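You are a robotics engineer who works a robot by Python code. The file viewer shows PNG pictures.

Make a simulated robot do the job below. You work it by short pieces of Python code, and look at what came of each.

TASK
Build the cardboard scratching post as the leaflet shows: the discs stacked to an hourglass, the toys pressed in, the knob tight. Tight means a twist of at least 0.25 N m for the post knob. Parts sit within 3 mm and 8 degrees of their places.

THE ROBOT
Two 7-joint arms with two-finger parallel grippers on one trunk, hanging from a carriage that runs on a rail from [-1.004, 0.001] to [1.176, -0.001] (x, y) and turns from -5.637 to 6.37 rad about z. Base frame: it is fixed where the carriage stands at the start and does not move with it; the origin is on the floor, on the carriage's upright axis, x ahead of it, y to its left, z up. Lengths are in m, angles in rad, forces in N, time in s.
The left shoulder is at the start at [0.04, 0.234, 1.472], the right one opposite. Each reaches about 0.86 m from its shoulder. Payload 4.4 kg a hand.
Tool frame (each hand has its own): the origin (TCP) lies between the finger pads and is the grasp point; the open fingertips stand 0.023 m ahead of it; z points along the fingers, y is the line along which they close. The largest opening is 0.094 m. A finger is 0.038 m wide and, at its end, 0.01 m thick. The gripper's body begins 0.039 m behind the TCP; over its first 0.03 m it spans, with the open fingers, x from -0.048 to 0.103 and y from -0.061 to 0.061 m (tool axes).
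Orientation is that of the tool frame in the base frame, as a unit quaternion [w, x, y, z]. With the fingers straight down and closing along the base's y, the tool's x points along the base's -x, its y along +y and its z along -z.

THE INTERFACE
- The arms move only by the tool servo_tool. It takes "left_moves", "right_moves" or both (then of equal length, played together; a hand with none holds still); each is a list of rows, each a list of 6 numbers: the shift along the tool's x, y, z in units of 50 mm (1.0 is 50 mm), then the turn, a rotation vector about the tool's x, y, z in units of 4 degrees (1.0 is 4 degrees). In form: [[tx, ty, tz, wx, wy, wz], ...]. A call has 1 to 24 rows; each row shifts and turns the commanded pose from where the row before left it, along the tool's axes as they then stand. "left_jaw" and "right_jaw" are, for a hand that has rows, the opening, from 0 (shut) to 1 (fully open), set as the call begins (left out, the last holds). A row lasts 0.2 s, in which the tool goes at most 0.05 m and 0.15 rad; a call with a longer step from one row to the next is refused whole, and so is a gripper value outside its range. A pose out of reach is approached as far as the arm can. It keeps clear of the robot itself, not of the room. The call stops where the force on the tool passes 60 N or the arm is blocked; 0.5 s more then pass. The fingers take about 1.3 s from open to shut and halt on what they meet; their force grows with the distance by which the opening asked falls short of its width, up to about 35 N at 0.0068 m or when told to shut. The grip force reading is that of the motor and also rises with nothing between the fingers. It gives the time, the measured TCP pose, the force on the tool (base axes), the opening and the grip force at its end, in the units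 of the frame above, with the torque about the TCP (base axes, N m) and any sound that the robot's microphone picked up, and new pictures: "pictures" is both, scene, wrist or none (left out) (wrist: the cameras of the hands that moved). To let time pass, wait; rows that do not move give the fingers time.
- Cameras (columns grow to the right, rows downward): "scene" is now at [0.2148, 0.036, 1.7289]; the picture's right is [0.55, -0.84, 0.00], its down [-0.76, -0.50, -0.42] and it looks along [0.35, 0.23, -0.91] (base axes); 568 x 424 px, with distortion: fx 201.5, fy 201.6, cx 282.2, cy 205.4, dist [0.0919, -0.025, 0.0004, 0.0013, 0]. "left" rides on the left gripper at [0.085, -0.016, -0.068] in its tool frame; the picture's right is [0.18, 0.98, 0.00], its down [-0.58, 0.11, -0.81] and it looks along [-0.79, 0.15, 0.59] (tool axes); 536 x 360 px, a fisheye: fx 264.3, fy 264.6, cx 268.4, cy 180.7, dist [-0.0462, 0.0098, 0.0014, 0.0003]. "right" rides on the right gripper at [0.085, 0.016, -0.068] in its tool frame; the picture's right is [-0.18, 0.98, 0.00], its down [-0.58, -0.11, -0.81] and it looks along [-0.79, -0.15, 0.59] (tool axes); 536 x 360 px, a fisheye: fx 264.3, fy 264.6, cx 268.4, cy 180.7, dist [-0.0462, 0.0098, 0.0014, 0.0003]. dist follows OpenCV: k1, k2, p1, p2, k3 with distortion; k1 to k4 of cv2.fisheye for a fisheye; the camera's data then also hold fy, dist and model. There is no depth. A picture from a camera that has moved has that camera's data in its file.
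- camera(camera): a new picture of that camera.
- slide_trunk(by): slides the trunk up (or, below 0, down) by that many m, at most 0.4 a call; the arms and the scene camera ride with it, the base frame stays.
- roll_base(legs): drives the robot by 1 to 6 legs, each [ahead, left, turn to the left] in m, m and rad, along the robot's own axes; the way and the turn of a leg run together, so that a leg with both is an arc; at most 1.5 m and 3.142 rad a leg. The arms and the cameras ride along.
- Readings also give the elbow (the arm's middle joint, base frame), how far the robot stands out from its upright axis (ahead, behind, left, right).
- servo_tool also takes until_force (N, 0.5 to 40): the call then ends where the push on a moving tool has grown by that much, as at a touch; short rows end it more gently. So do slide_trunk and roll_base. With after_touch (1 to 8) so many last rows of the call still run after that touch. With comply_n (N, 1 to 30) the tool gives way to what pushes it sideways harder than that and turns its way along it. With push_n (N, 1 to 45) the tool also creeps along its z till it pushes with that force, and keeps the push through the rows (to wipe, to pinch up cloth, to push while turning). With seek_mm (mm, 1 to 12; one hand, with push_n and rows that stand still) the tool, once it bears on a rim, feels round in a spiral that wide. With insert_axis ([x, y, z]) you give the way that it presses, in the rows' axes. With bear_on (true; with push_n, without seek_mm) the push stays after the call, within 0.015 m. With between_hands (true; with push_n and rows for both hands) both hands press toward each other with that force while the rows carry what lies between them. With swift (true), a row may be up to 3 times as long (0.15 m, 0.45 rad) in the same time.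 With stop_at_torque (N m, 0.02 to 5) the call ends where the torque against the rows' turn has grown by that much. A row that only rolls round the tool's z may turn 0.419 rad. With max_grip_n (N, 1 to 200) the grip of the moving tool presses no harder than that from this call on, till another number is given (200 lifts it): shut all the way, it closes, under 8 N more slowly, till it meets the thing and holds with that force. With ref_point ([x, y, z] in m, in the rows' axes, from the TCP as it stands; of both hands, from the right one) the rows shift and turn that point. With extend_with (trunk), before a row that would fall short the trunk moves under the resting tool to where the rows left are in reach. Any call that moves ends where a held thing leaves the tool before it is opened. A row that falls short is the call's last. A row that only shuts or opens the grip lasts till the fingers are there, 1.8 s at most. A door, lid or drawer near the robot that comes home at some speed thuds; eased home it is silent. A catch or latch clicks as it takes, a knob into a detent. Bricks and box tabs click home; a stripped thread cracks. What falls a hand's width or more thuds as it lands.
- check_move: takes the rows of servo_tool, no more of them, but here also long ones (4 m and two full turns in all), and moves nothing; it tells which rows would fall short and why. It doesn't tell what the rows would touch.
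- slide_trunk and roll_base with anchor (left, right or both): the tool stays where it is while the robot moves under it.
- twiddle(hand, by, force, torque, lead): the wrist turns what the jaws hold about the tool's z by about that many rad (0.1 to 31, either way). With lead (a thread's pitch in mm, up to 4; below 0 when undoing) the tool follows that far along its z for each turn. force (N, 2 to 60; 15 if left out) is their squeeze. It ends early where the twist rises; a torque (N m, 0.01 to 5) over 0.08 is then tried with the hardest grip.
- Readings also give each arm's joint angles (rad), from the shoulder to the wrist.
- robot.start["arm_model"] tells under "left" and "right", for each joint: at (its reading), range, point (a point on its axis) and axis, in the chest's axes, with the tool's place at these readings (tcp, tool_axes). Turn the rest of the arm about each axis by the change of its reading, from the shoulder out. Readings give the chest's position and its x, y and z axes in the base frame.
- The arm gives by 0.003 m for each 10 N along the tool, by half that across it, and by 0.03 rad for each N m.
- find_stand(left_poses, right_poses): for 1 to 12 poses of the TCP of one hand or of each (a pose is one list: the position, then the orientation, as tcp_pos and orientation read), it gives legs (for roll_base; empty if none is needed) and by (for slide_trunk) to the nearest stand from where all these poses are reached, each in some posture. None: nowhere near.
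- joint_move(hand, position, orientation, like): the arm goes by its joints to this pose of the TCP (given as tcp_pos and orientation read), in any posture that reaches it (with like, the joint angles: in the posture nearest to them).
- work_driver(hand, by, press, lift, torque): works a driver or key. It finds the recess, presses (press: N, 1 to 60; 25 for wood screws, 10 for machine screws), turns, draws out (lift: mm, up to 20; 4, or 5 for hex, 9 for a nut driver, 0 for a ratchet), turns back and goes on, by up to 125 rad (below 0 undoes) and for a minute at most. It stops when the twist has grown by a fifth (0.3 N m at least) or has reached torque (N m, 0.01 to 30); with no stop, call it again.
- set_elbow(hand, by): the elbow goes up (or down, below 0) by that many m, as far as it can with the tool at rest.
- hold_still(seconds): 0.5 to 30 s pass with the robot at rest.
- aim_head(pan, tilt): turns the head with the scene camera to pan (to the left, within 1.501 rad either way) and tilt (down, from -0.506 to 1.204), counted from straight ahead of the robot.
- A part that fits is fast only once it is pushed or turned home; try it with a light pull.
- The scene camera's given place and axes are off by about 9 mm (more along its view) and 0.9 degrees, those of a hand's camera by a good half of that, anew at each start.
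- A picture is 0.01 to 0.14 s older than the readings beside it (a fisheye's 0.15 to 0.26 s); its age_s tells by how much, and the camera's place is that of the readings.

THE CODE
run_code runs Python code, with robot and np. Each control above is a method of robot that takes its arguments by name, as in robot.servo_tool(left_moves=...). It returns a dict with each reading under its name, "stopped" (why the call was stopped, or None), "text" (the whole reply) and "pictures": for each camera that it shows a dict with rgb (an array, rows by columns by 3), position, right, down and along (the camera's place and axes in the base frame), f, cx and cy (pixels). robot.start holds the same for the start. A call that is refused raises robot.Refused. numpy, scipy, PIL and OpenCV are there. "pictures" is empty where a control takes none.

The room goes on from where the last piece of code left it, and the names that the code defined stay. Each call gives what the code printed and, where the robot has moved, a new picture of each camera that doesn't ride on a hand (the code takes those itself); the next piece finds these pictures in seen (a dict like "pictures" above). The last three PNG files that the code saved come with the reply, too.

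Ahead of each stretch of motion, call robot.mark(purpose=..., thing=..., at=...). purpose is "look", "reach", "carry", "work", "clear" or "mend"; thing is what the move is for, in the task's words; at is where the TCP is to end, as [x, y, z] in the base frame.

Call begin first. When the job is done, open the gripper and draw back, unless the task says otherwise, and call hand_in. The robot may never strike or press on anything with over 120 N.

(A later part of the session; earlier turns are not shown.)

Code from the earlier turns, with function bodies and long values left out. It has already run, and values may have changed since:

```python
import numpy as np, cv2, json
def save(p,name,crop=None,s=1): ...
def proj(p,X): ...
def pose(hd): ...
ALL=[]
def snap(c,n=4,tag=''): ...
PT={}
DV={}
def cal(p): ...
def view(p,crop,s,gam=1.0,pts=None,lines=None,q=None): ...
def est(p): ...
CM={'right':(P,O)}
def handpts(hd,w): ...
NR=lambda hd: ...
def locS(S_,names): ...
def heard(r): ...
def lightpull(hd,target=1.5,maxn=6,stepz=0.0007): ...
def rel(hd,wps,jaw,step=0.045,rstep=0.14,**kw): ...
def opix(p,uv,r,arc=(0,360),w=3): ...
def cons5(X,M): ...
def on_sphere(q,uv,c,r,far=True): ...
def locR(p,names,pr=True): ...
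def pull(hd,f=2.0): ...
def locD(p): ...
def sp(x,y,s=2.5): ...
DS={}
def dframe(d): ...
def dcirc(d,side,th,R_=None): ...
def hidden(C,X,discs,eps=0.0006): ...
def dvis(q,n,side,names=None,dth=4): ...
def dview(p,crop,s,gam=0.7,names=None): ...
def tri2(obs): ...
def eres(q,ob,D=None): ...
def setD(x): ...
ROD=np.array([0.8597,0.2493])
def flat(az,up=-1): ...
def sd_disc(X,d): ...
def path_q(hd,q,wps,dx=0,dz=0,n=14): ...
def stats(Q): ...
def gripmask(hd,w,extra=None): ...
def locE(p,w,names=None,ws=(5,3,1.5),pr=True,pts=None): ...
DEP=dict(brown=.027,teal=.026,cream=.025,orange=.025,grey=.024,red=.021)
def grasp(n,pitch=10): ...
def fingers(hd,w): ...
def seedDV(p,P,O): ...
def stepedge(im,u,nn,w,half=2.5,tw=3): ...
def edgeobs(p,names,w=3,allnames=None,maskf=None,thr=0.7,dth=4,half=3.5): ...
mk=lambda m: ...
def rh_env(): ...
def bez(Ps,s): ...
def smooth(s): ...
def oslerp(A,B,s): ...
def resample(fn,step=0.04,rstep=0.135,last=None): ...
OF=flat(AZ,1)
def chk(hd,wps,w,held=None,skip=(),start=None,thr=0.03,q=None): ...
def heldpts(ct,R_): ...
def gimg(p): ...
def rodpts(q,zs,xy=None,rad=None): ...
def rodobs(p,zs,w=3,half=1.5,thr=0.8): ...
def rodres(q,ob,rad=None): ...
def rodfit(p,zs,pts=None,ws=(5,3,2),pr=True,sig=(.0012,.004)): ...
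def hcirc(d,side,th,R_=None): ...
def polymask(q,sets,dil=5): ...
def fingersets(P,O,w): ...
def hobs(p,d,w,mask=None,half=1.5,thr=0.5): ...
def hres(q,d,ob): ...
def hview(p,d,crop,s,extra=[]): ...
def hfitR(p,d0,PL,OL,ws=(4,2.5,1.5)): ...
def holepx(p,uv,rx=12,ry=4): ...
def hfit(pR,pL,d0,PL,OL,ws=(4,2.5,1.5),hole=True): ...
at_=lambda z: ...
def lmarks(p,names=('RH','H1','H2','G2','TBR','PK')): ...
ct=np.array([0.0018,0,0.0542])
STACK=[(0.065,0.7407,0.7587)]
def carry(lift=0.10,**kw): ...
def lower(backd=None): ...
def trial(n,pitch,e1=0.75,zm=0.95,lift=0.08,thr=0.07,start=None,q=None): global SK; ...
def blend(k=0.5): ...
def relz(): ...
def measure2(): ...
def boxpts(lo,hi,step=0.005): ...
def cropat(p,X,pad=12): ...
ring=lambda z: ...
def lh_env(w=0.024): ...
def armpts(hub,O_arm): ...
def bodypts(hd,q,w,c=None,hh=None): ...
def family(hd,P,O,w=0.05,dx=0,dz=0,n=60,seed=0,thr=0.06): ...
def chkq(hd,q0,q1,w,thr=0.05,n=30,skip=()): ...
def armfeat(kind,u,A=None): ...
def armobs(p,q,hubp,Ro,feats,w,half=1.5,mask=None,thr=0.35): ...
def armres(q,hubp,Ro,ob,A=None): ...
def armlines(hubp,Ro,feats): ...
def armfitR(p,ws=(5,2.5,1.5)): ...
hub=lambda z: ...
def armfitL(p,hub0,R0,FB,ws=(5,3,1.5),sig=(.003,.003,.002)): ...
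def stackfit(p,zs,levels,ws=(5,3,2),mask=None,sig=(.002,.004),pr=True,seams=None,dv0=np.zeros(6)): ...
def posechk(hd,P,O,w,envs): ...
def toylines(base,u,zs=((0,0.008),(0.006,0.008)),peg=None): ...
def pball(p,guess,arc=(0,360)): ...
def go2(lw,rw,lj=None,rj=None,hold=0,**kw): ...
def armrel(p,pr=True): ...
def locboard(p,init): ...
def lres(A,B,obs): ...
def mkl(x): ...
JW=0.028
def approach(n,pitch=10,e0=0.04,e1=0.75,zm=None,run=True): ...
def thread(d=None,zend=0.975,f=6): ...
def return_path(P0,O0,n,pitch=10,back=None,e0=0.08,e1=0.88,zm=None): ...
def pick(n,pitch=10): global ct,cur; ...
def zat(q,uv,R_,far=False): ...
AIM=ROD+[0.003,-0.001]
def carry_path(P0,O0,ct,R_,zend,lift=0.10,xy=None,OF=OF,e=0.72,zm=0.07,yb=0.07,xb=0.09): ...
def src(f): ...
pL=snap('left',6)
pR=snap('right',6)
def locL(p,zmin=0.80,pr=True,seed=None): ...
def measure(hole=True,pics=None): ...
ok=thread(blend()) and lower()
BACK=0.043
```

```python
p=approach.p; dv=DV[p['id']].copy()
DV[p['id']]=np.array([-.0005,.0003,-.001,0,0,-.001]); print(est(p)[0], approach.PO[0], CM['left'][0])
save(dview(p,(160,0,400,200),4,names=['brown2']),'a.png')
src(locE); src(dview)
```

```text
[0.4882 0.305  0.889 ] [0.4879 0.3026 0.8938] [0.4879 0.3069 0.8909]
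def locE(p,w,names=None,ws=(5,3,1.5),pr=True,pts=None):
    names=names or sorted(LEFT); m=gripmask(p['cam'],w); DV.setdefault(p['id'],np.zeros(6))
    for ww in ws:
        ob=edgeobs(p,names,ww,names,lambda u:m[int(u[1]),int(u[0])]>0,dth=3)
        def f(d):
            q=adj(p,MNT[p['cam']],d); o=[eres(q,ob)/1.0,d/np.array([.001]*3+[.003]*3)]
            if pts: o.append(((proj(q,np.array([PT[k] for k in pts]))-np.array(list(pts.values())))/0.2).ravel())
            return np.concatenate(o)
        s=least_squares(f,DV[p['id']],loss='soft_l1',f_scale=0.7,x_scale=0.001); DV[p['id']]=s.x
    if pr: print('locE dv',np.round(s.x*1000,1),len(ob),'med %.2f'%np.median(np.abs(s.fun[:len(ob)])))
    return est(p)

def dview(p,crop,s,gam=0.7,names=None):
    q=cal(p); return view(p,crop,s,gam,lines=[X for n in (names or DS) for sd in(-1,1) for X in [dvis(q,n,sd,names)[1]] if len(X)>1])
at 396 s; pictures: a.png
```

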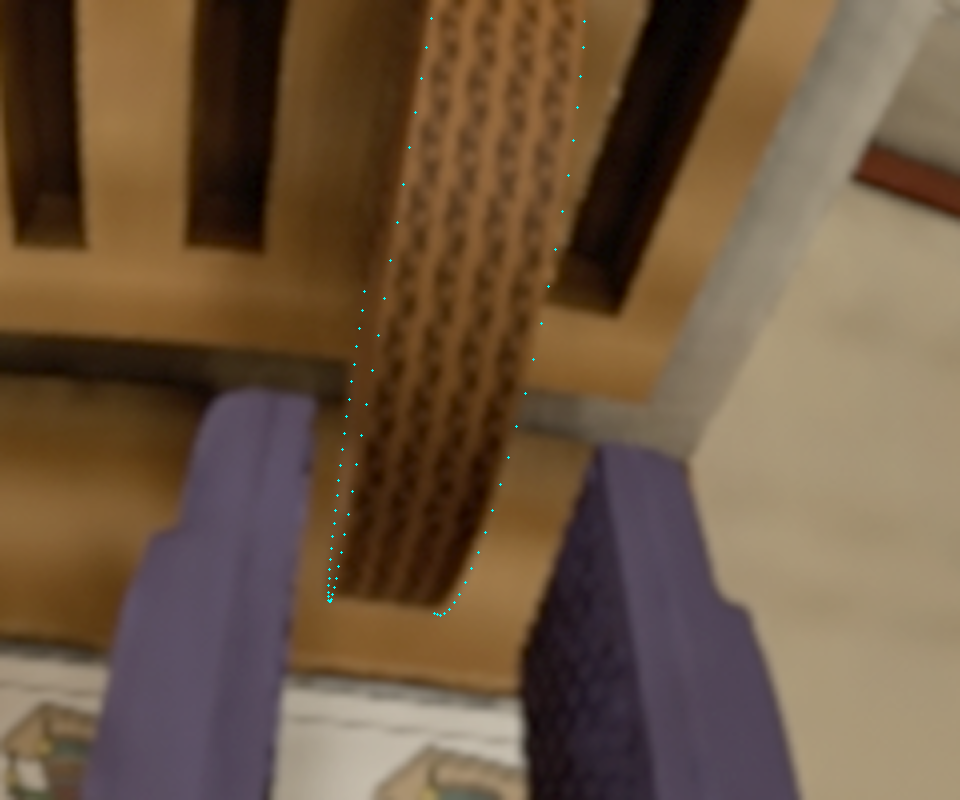

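```python
G,Og,off=grasp('brown2',10)
approach.PO=(np.array([0.4880,0.3062,0.8910]),Og)
ok=pick('brown2',10); print(ok,ct,CM['left'][0],G,pose('left')[0])
```

```text
t 398.6 stopped None
left [0.4875, 0.3165, 0.8474] [0.066, -0.704, 0.705, 0.06] F [0.7, -0.9, 0.6] M [0.02, -0.02, 0.01] w 0.0174 19.7 q [-0.332, 0.572, 0.101, 1.688, 0.593, -1.215, -0.014] elb [0.5076, -0.0274, 1.0894]
locE dv [-0.5 -0.2 -1.3 -0.8  1.3 -0.3] 19 med 0.20
grasp off [ 0.4  0.4 -3.8] [ 0.04 -0.35 -0.21]
ct [-0.0002  0.0007  0.0572]
True [-0.0002  0.      0.0572] [0.4882 0.3148 0.8448] [0.4879 0.3143 0.8486] [0.4875 0.3165 0.8474]
at 399 s; pictures: scene, a.png
```

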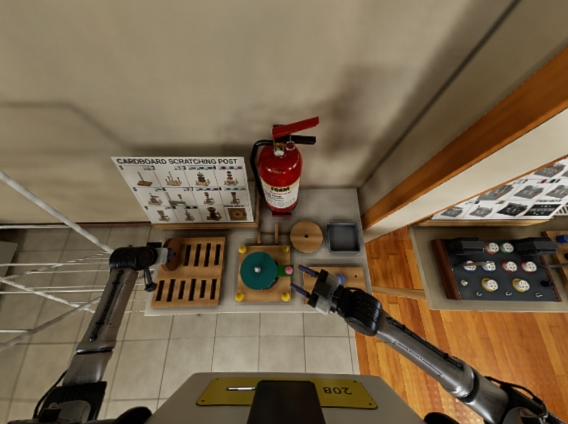

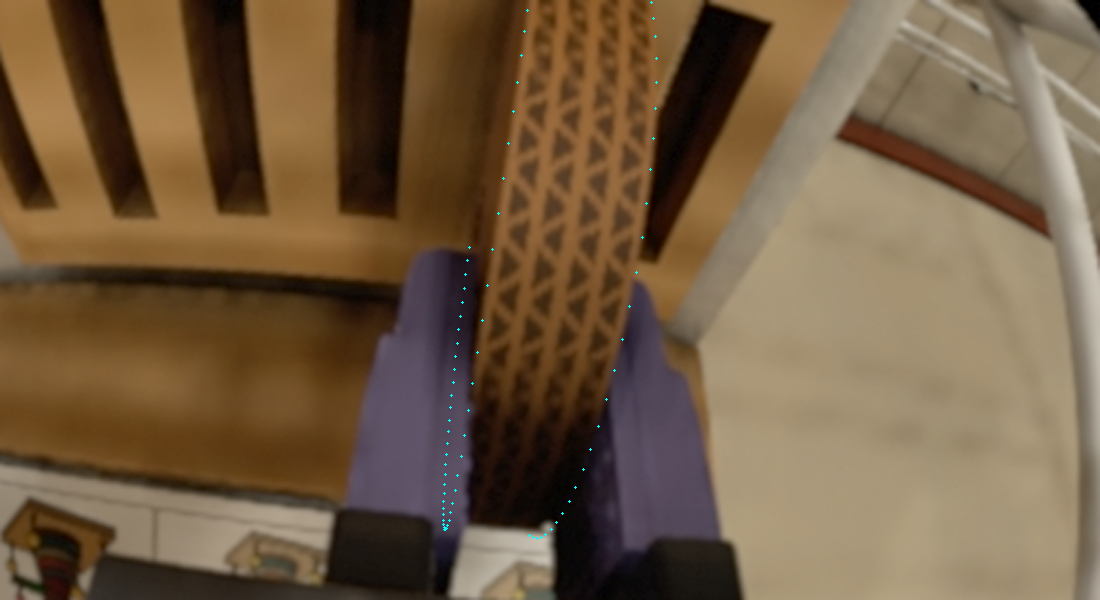

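```python
ct=np.array([0.,0,0.0603]); CM['left']=(np.array([0.4879,0.3148,0.8478]),Og)
ok=carry(lift=0.07,xy=AIM); print(ok)
if ok:
    d=measure(True); blend()
```

```text
20 wps; margin 0.11 (J4) minJ2 0.26 min|J6| 0.93 q [-0.68  0.26 -0.83  2.07 -2.   -0.98  0.17] {'rod': '0.010 held @19'}
t 403.0 stopped None
left [0.8679, 0.191, 1.0228] [-0.036, -0.039, 0.706, 0.706] F [-0.9, 0.1, -0.5] M [-0.04, 0.03, 0.02] w 0.0174 19.5 q [-0.684, 0.251, -0.812, 2.077, -2.004, -0.963, 0.175] elb [0.6371, -0.1712, 1.0955]
  est [0.869  0.1883 1.022 ]
[]
True
rodfit dv [ 0.1  0.1  0.   0.1 -0.  -0.2  7.7  3.3] 28 med 0.07 []
0 32 4.648743158219395 [-0.9  0.1  0.1 -1.3 -2.6  0.4]
-0.0015 32 4.645737028845621 [-0.9  0.1  0.1 -1.3 -2.6  0.4]
0.0015 32 4.64839920248535 [-0.9  0.1  0.1 -1.3 -2.6  0.4]
rodfit dv [-0.9  0.1  0.1 -1.3 -2.6  0.4  7.7  3.3] 32 med 0.28 [ 0.   0.2 -0.  -0.1]
left est [0.5 1. ] z 1.0223 [-0.08 -0.39  0.17]
two-view est [-1.2 -2.3]
two-view est [-1.2 -2.3]
disc off [-1.1 -2.2] z 1.0240 (dzL -0.7) R 64.8 T 17.4 tilt [-0.15 -0.8 ] 55 33 med 0.09 0.21 hole res [ 0.01 -3.28] a 8.5
ct now [0.0019 0.0017 0.0573]
use [-1.1 -2.2]
at 403 s; pictures: scene, b.png, c.png
```

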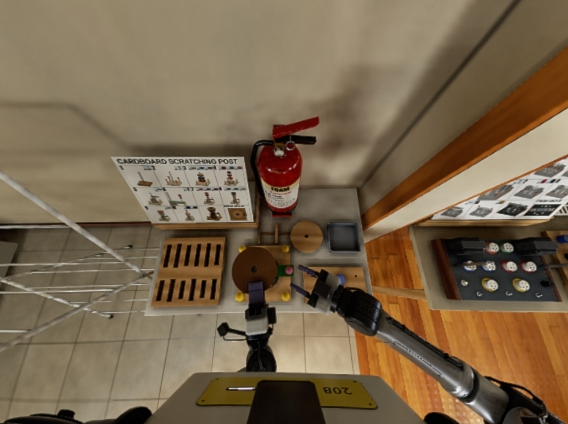

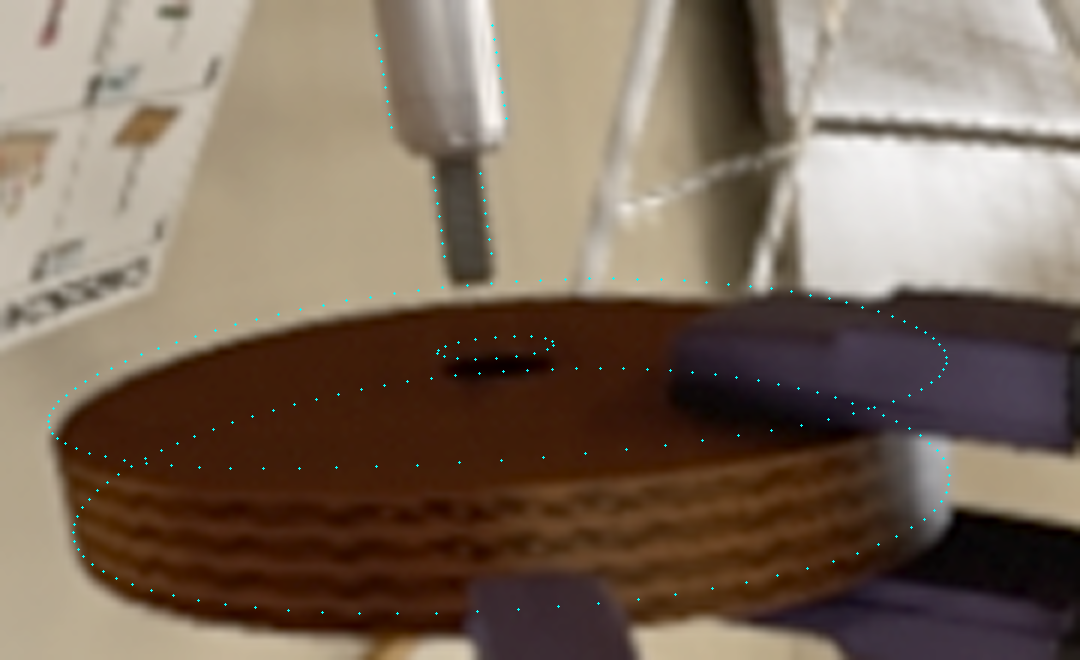

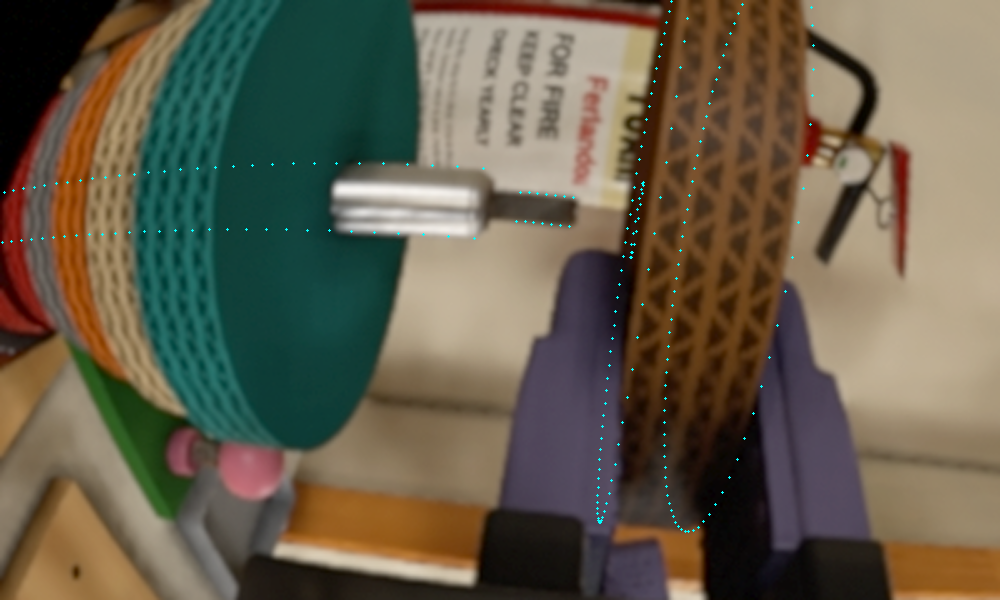

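```python
pLt=pL  # teal2 picture, consistent with the right view
pLb,pRb=measure.v[3],measure.v[4]
def studtop(p,z0=1.002):
    q=cal(p); X=np.r_[ROD,z0]; u=proj(q,X); t=proj(q,X+[0,0,.001])-u; t/=np.linalg.norm(t)
    e,g=stepedge(gimg(p),u,t,7,1.5,tw=2); return e,g
for p in (pLt,pLb):
    e,g=studtop(p); q=cal(p); zz=np.arange(0.99,1.015,0.0001); uv=proj(q,np.c_[np.tile(ROD,(len(zz),1)),zz]); print(e,g,zz[np.argmin(np.linalg.norm(uv-e,axis=1))], lmarks(p))
for p in (pR,pRb):
    e,g=studtop(p); q=cal(p); zz=np.arange(0.99,1.015,0.0001); uv=proj(q,np.c_[np.tile(ROD,(len(zz),1)),zz]); print(e,g,zz[np.argmin(np.linalg.norm(uv-e,axis=1))])
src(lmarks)
```

```text
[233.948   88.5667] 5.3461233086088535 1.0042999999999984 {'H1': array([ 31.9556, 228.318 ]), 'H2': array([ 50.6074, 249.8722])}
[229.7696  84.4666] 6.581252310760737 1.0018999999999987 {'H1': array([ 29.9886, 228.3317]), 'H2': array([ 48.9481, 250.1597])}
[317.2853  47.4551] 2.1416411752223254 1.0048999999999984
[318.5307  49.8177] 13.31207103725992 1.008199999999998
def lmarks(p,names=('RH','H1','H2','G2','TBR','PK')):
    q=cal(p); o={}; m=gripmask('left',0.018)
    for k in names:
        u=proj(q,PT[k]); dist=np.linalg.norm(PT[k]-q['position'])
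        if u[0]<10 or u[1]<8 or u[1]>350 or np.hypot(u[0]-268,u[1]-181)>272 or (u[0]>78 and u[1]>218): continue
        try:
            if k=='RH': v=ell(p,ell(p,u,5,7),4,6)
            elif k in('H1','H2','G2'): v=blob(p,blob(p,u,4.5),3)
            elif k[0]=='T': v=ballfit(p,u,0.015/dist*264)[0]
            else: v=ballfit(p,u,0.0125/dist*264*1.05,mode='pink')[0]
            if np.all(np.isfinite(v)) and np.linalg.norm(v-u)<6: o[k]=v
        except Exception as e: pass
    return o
at 403 s; pictures: none, as the robot has not moved
```

```python
PT['STOP']=np.r_[ROD,1.0043]
_lm=lmarks
def lmarks(p,names=('H1','H2')):
    o=_lm(p,names)
    e,g=studtop(p,1.003)
    if g>3: o['STOP']=e
    return o
d=measure(True,(pLb,pRb)); blend()
```

```text
rodfit dv [ 0.1  0.1  0.   0.1 -0.  -0.2  7.7  3.3] 28 med 0.07 []
0 32 5.909275672461474 [-1.1 -0.4  2.8 -1.   1.5 -0.1]
seed -0.0015 fail operands could not be broadcast together with shapes (0,2) (0,) 
0.0015 32 5.916428343904152 [-1.1 -0.4  2.8 -0.9  1.6 -0.2]
rodfit dv [-1.1 -0.4  2.8 -1.   1.5 -0.1  7.8  3.3] 32 med 0.39 [-0.1  0.2 -0.1 -0.2  0.1 -0. ]
left est [0.4 0.5] z 1.0247 [-0.06 -0.15  0.14]
two-view est [-1.  -2.3]
two-view est [-1.  -2.3]
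disc off [-0.7 -2.4] z 1.0271 (dzL -0.1) R 64.7 T 17.6 tilt [ 0.15 -0.41] 139 40 med 0.09 0.22 hole res [0.43 0.01] a 8.5
ct now [0.0014 0.0024 0.0576]
use [-0.8 -2.3]
at 403 s; pictures: b.png, c.png
```

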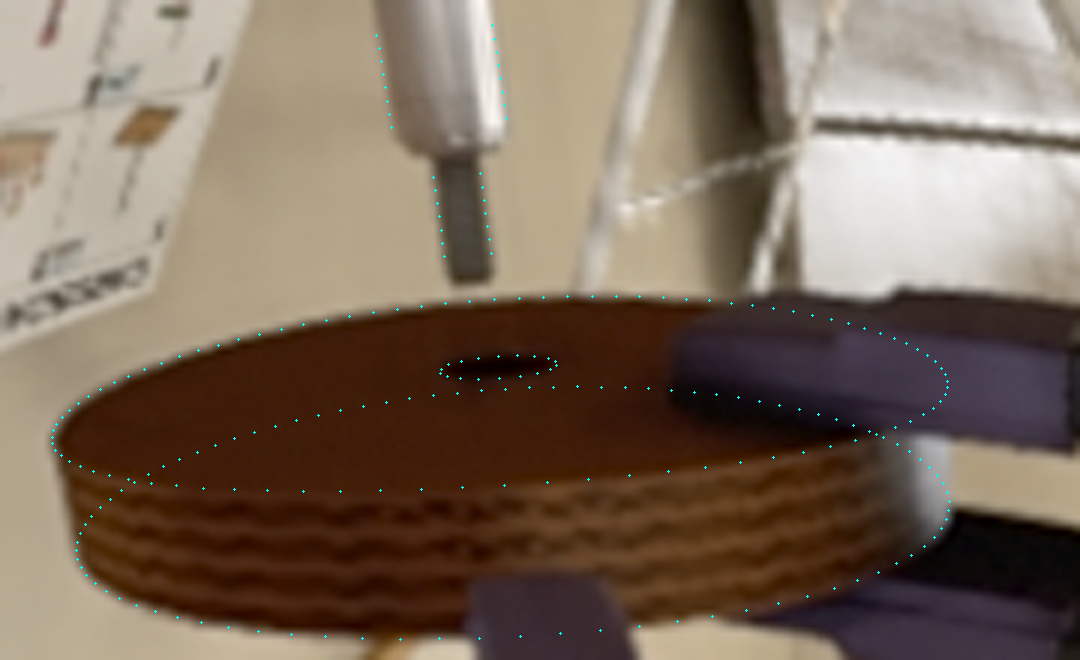

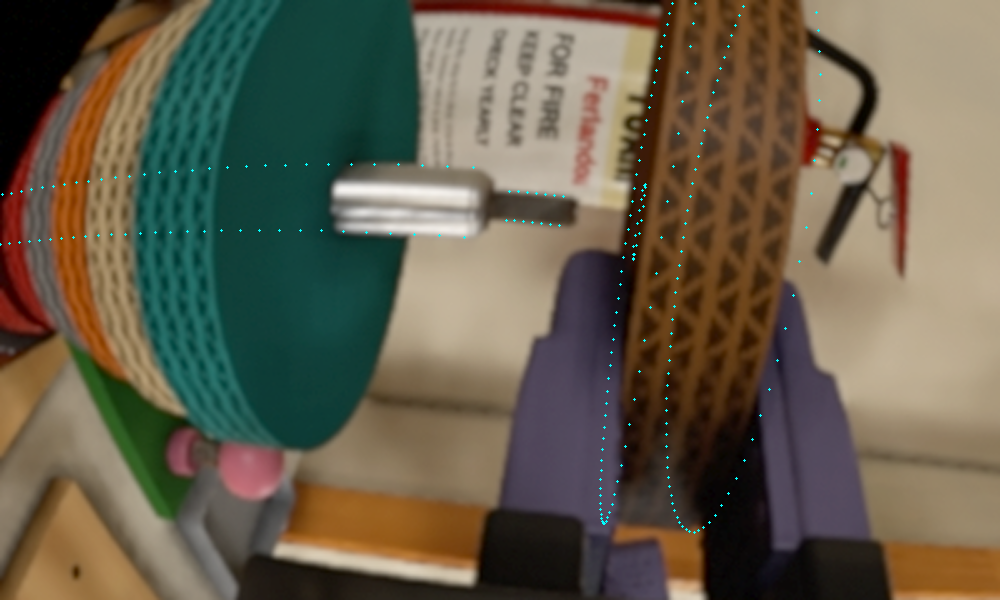

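```python
d=measure(True); blend(); print(pose('left')[0], pose('right')[0])
```

```text
rodfit dv [ 0.1  0.1  0.   0.1 -0.  -0.2  7.7  3.3] 28 med 0.07 []
0 32 5.847303767009901 [-1.1 -0.3  2.8 -1.   1.5 -0.1]
seed -0.0015 fail operands could not be broadcast together with shapes (0,2) (0,) 
0.0015 32 5.857960305774494 [-1.1 -0.4  2.7 -0.9  1.5 -0.2]
rodfit dv [-1.1 -0.4  2.8 -0.9  1.5 -0.2  7.8  3.3] 32 med 0.39 [-0.1  0.2 -0.1 -0.1  0.1 -0. ]
left est [0.4 0.5] z 1.0247 [-0.06 -0.15  0.14]
two-view est [-1.  -2.3]
two-view est [-1.  -2.3]
disc off [-0.7 -2.4] z 1.0271 (dzL -0.2) R 64.7 T 17.6 tilt [ 0.17 -0.39] 141 38 med 0.10 0.20 hole res [0.36 0.03] a 8.5
ct now [0.0014 0.0024 0.0575]
use [-0.9 -2.3]
[0.8679 0.191  1.0228] [0.9974 0.2196 1.0326]
at 403 s; pictures: b.png, c.png
```

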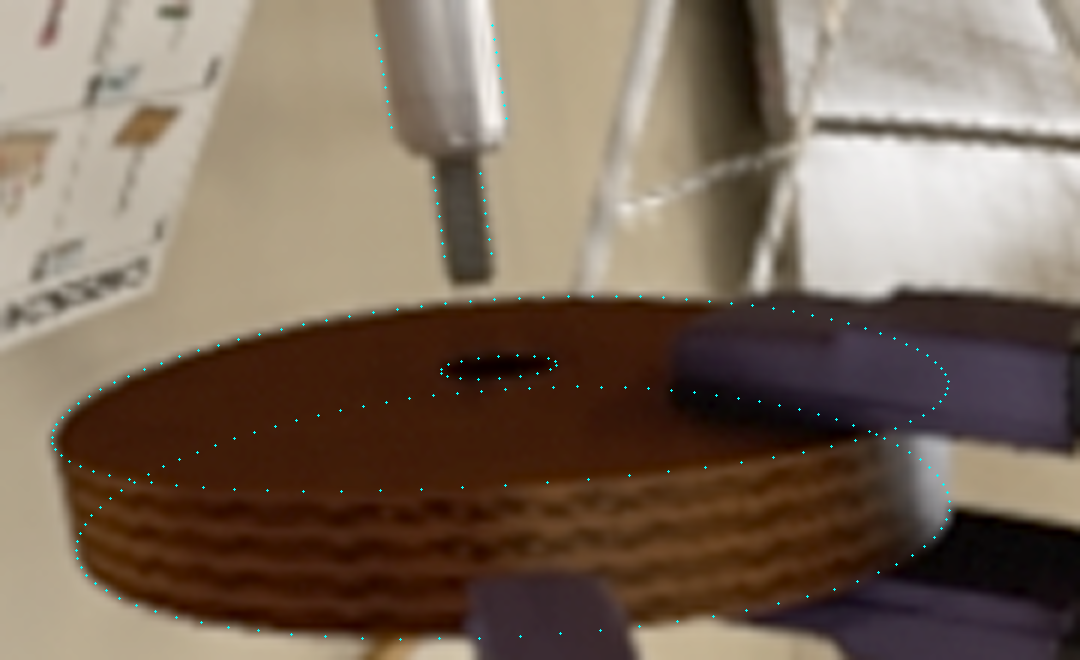

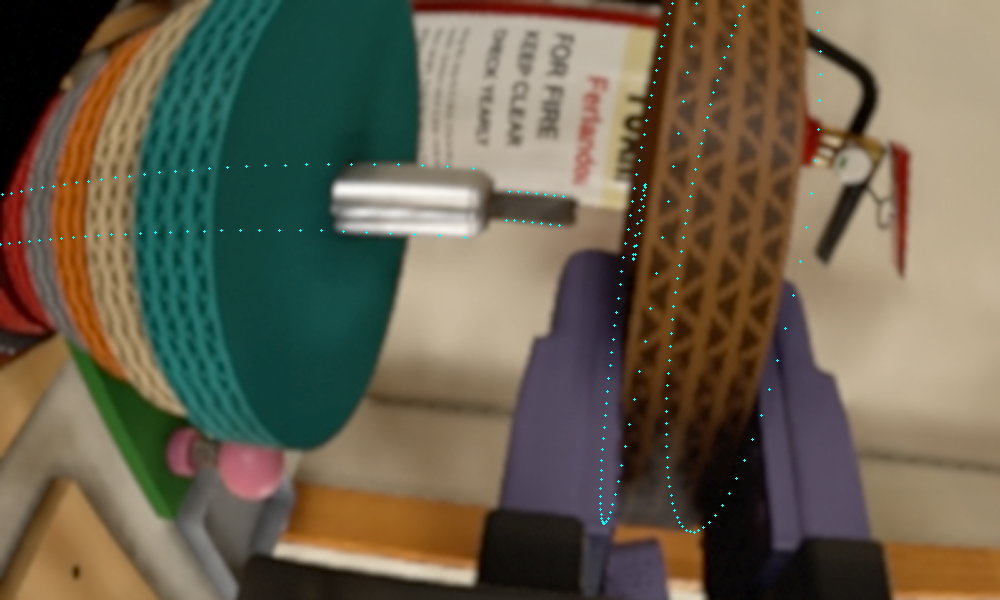

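```python
d=blend(); d[2]=1.026
ok=thread(d) and lower(); print(ok, STACK[-1])
```

```text
use [-0.9 -2.3]
t 405.6 stopped None
left [0.8687, 0.1928, 0.9756] [-0.036, -0.039, 0.707, 0.705] F [0.1, 0.5, -0.4] M [0.01, -0.01, -0.01] w 0.0174 20.1 q [-0.623, 0.248, -0.813, 1.916, -2.028, -1.019, 0.298] elb [0.6401, -0.1523, 1.0851]
  est [0.8674 0.1917 0.9776]
[]
z 0.9788000000000001
t 407.5 stopped None
left [0.8732, 0.1519, 0.9769] [-0.036, -0.039, 0.707, 0.705] F [-0.3, -0.6, -0.3] M [0.02, -0.01, 0.01] w 0.0244 0.1 q [-0.682, 0.265, -0.866, 1.904, -2.096, -1.094, 0.333] elb [0.6362, -0.1724, 1.0991]
[]
True (np.float64(0.065), 0.9487, 0.9667)
at 408 s; pictures: scene, a.png
```

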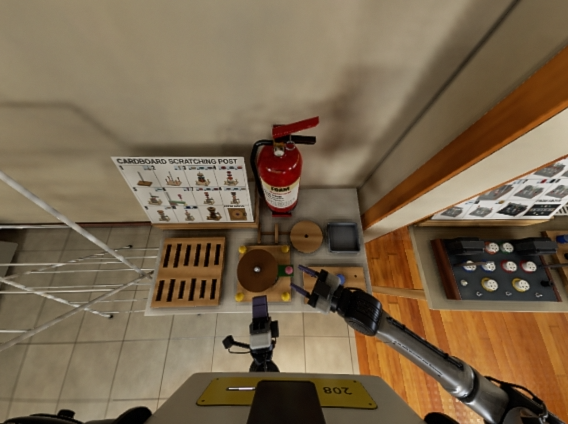

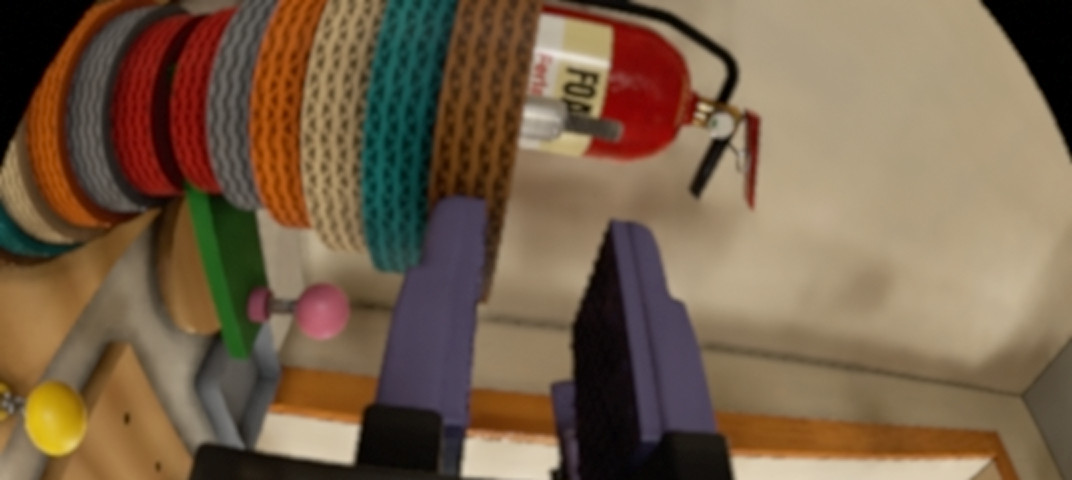

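```python
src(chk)
for k in ('handpts','HP','hand_points'):
    if k in globals(): print(k); 
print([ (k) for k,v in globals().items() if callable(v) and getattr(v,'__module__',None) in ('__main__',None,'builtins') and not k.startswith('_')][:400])
ps=snap('scene',10)
save(view(ps,(270,200,380,310),9,0.8),'a.png')
# list pictures that see the round plate
c=np.array([1.0459,0.4004,0.736])
for i,p in enumerate(ALL):
    try:
        q=cal(p); u=proj(q,c); dd=c-q['position']; 
        if p['cam']!='scene' and dd@q['along']>0 and 20<u[0]<516 and 10<u[1]<350 and np.linalg.norm(dd)<0.36: print(i,p['id'],p['cam'],np.round(u),np.round(q['position'],3),'%.3f'%np.linalg.norm(dd))
    except Exception as e: pass
```

```text
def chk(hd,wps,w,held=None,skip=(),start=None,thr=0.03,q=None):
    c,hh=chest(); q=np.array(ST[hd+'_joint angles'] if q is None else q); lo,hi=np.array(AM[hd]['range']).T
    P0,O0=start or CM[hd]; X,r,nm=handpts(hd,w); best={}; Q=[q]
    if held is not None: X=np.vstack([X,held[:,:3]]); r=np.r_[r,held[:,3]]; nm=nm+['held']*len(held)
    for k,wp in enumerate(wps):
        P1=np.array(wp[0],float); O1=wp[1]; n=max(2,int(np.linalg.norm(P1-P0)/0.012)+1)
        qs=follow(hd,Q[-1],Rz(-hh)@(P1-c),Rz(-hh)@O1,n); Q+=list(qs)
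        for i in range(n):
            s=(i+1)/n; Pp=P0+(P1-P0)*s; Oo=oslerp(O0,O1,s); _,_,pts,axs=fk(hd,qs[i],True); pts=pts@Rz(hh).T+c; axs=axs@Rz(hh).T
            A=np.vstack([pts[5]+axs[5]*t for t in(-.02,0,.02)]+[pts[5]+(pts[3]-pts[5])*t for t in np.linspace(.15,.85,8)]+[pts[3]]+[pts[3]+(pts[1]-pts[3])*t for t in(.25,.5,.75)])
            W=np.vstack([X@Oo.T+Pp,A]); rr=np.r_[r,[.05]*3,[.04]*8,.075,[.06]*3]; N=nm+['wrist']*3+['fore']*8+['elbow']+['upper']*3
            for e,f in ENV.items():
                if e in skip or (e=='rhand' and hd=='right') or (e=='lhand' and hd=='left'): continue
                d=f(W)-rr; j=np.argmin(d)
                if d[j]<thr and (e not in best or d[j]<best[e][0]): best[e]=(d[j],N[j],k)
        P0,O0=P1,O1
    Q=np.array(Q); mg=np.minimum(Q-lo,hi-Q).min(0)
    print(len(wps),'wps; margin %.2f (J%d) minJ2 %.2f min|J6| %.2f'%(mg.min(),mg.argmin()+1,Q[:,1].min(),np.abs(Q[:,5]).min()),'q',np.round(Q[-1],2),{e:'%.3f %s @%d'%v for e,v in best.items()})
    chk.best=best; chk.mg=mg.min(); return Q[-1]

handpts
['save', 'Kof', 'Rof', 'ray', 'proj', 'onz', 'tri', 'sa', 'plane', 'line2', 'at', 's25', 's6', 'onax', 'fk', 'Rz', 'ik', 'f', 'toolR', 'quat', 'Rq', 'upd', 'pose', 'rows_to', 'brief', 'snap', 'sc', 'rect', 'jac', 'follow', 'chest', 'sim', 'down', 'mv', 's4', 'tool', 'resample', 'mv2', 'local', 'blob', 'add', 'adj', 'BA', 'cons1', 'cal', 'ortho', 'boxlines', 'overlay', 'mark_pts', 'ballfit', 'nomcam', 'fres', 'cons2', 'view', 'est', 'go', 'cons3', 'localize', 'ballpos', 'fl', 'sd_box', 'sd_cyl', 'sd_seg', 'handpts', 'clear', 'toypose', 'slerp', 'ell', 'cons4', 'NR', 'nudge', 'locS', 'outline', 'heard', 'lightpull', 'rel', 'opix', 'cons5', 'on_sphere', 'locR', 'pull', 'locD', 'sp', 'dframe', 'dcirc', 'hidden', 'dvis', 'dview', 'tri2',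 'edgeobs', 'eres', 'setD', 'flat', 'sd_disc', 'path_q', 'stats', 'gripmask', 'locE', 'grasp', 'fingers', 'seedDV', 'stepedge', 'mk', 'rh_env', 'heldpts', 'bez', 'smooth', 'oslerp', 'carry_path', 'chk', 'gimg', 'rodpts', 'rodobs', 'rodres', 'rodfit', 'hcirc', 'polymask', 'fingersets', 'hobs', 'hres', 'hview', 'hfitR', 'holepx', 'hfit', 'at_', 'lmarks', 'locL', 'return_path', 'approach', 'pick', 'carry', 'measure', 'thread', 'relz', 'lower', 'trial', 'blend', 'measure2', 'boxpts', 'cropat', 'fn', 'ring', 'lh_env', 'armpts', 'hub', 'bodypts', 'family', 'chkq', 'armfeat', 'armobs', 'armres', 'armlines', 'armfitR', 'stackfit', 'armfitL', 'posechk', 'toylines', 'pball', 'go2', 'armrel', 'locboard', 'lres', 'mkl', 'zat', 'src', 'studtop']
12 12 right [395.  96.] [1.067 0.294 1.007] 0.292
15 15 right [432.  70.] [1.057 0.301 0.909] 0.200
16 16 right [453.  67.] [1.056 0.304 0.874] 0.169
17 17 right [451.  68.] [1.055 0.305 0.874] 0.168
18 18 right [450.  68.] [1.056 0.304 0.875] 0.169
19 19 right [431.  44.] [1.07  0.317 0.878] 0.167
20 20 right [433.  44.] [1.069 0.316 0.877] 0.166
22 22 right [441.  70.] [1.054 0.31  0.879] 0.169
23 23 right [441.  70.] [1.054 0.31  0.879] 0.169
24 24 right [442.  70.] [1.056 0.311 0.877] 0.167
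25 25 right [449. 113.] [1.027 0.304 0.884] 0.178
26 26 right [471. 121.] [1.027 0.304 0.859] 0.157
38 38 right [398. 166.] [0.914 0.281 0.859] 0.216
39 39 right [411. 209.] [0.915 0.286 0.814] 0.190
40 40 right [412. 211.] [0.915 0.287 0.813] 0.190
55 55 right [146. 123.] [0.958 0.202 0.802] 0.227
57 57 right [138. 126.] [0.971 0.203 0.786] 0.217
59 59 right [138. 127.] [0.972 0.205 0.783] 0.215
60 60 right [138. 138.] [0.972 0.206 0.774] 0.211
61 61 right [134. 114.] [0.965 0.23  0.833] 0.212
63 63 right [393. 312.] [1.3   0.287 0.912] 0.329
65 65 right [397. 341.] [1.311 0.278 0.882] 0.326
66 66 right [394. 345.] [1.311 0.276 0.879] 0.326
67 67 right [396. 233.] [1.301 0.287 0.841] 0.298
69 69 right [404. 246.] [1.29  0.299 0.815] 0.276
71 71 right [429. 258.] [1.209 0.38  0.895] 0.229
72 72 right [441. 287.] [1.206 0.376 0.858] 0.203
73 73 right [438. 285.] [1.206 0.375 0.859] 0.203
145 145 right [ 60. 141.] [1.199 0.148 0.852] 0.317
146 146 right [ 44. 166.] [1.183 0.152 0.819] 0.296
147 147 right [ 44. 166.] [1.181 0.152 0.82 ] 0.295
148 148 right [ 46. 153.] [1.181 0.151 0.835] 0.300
at 408 s; pictures: a.png
```

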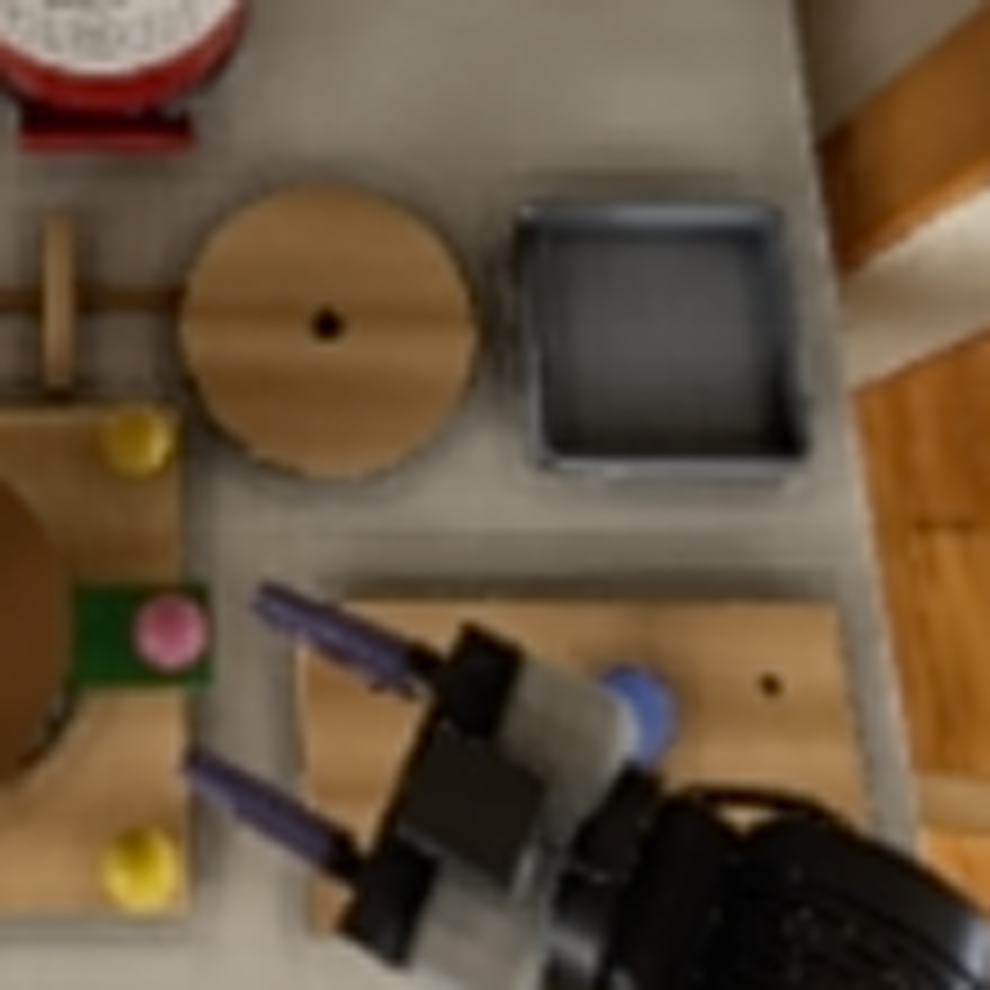

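```python
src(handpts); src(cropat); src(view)
def crop_on(i,c=c,hw=110,hh=70,s=4,gam=0.6):
    p=ALL[i]; u=proj(cal(p),c); x0=int(np.clip(u[0]-hw,0,536-2*hw)); y0=int(np.clip(u[1]-hh,0,360-2*hh)); return view(p,(x0,y0,x0+2*hw,y0+2*hh),s,gam)
save(crop_on(60,s=5),'a.png'); save(crop_on(40,hw=125,hh=100,s=4),'b.png'); save(crop_on(69,s=5),'c.png')
```

```text
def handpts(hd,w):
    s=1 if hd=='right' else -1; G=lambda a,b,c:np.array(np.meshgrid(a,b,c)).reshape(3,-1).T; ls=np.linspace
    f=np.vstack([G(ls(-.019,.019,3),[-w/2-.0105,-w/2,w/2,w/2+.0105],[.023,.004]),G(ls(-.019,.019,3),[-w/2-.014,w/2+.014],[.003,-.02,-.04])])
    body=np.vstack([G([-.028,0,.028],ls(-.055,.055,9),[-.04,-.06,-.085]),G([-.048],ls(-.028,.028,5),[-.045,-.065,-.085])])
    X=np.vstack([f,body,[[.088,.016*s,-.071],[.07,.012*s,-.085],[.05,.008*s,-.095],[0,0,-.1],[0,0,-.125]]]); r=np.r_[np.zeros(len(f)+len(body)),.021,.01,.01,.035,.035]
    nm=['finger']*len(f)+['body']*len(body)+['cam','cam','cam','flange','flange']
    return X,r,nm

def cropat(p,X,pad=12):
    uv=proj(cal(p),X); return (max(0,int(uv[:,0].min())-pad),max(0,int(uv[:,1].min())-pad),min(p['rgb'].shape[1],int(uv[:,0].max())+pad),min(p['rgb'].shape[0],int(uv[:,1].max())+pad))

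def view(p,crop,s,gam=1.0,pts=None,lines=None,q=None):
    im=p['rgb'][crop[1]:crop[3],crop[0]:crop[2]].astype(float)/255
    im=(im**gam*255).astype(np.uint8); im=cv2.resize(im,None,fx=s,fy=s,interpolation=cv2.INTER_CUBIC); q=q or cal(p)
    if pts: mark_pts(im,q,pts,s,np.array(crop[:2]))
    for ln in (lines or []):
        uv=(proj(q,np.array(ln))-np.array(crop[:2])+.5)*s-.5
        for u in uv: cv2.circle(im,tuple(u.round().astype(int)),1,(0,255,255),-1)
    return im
at 408 s; pictures: a.png, b.png, c.png
```

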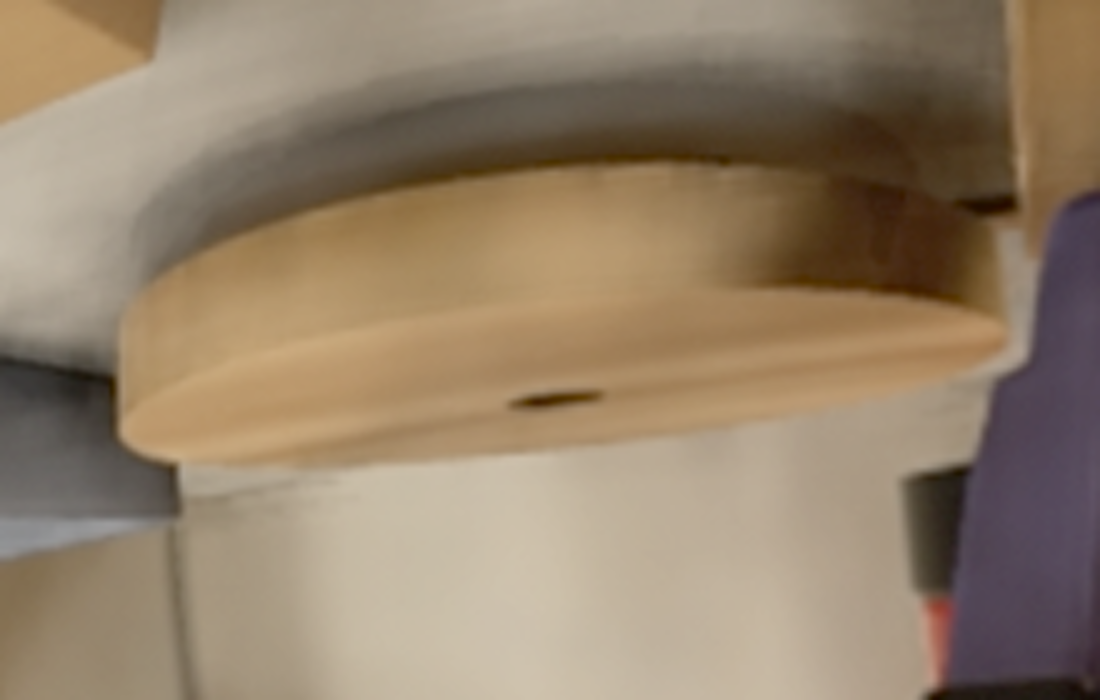

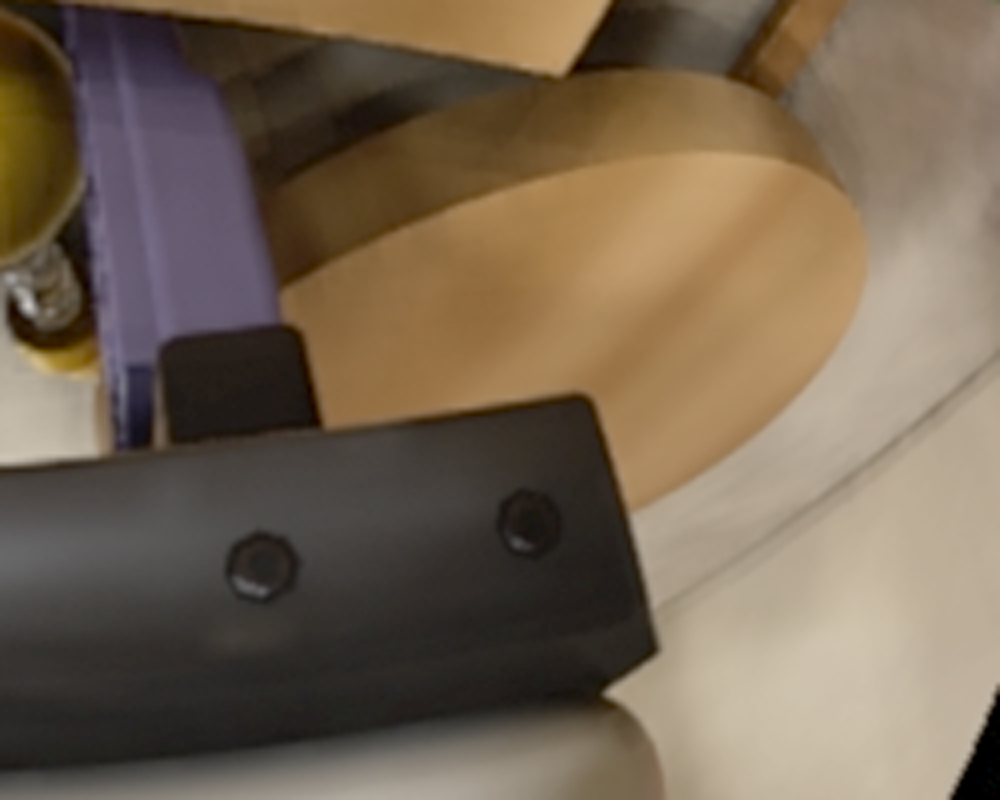

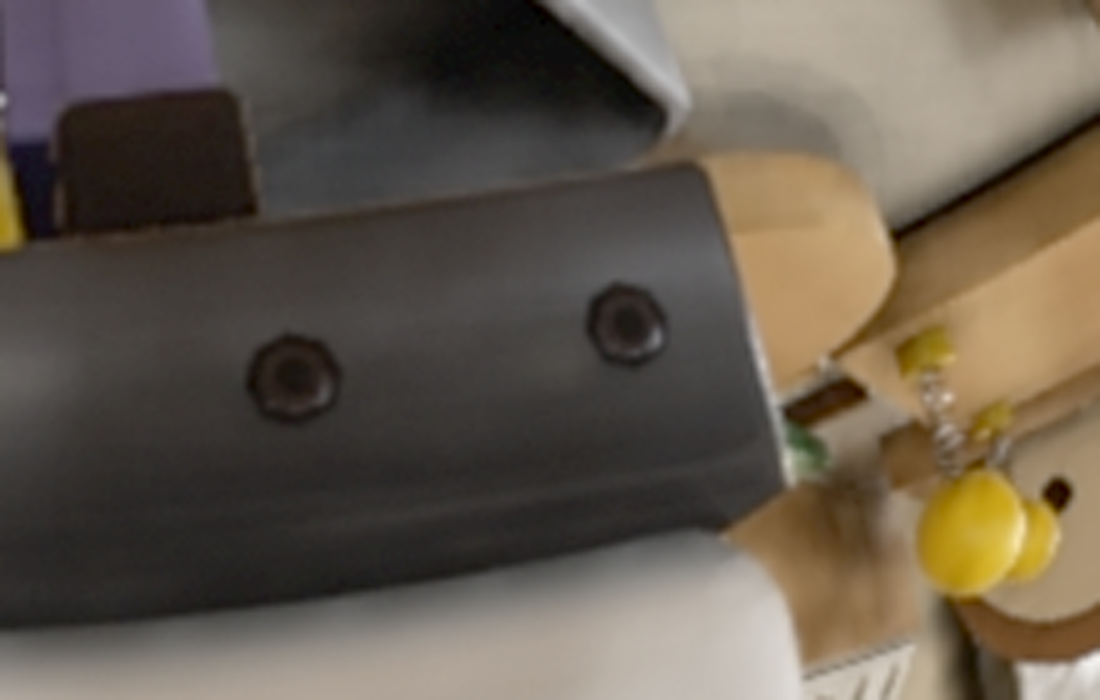

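```python
PL0=np.array([1.0459,0.4004,0.735,0.073,0.014,0,0])
def pcirc(d,sd,th,r=None):
    r=d[3] if r is None else r
    return np.c_[d[0]+r*np.cos(th),d[1]+r*np.sin(th),np.full(len(th),d[2]+sd*d[4]/2)]
def pview(i,d,s=4,hw=130,hh=90,gam=0.6):
    p=ALL[i] if isinstance(i,int) else i; u=proj(cal(p),d[:3]); x0=int(np.clip(u[0]-hw,0,536-2*hw)); y0=int(np.clip(u[1]-hh,0,360-2*hh)); th=np.radians(np.arange(0,360,5))
    return view(p,(x0,y0,x0+2*hw,y0+2*hh),s,gam,lines=[pcirc(d,1,th),pcirc(d,-1,th),pcirc(d,1,th[::6],0.0085)])
save(pview(60,PL0),'a.png'); save(pview(25,PL0,hh=120),'b.png'); save(pview(61,PL0),'c.png')
print([ (i, i in DV) for i in (12,15,16,25,26,38,39,55,57,59,60,61,63,71,72,145,146)])
```

```text
[(12, True), (15, True), (16, True), (25, True), (26, True), (38, True), (39, False), (55, True), (57, True), (59, False), (60, False), (61, False), (63, True), (71, True), (72, False), (145, True), (146, True)]
at 408 s; pictures: a.png, b.png, c.png
```

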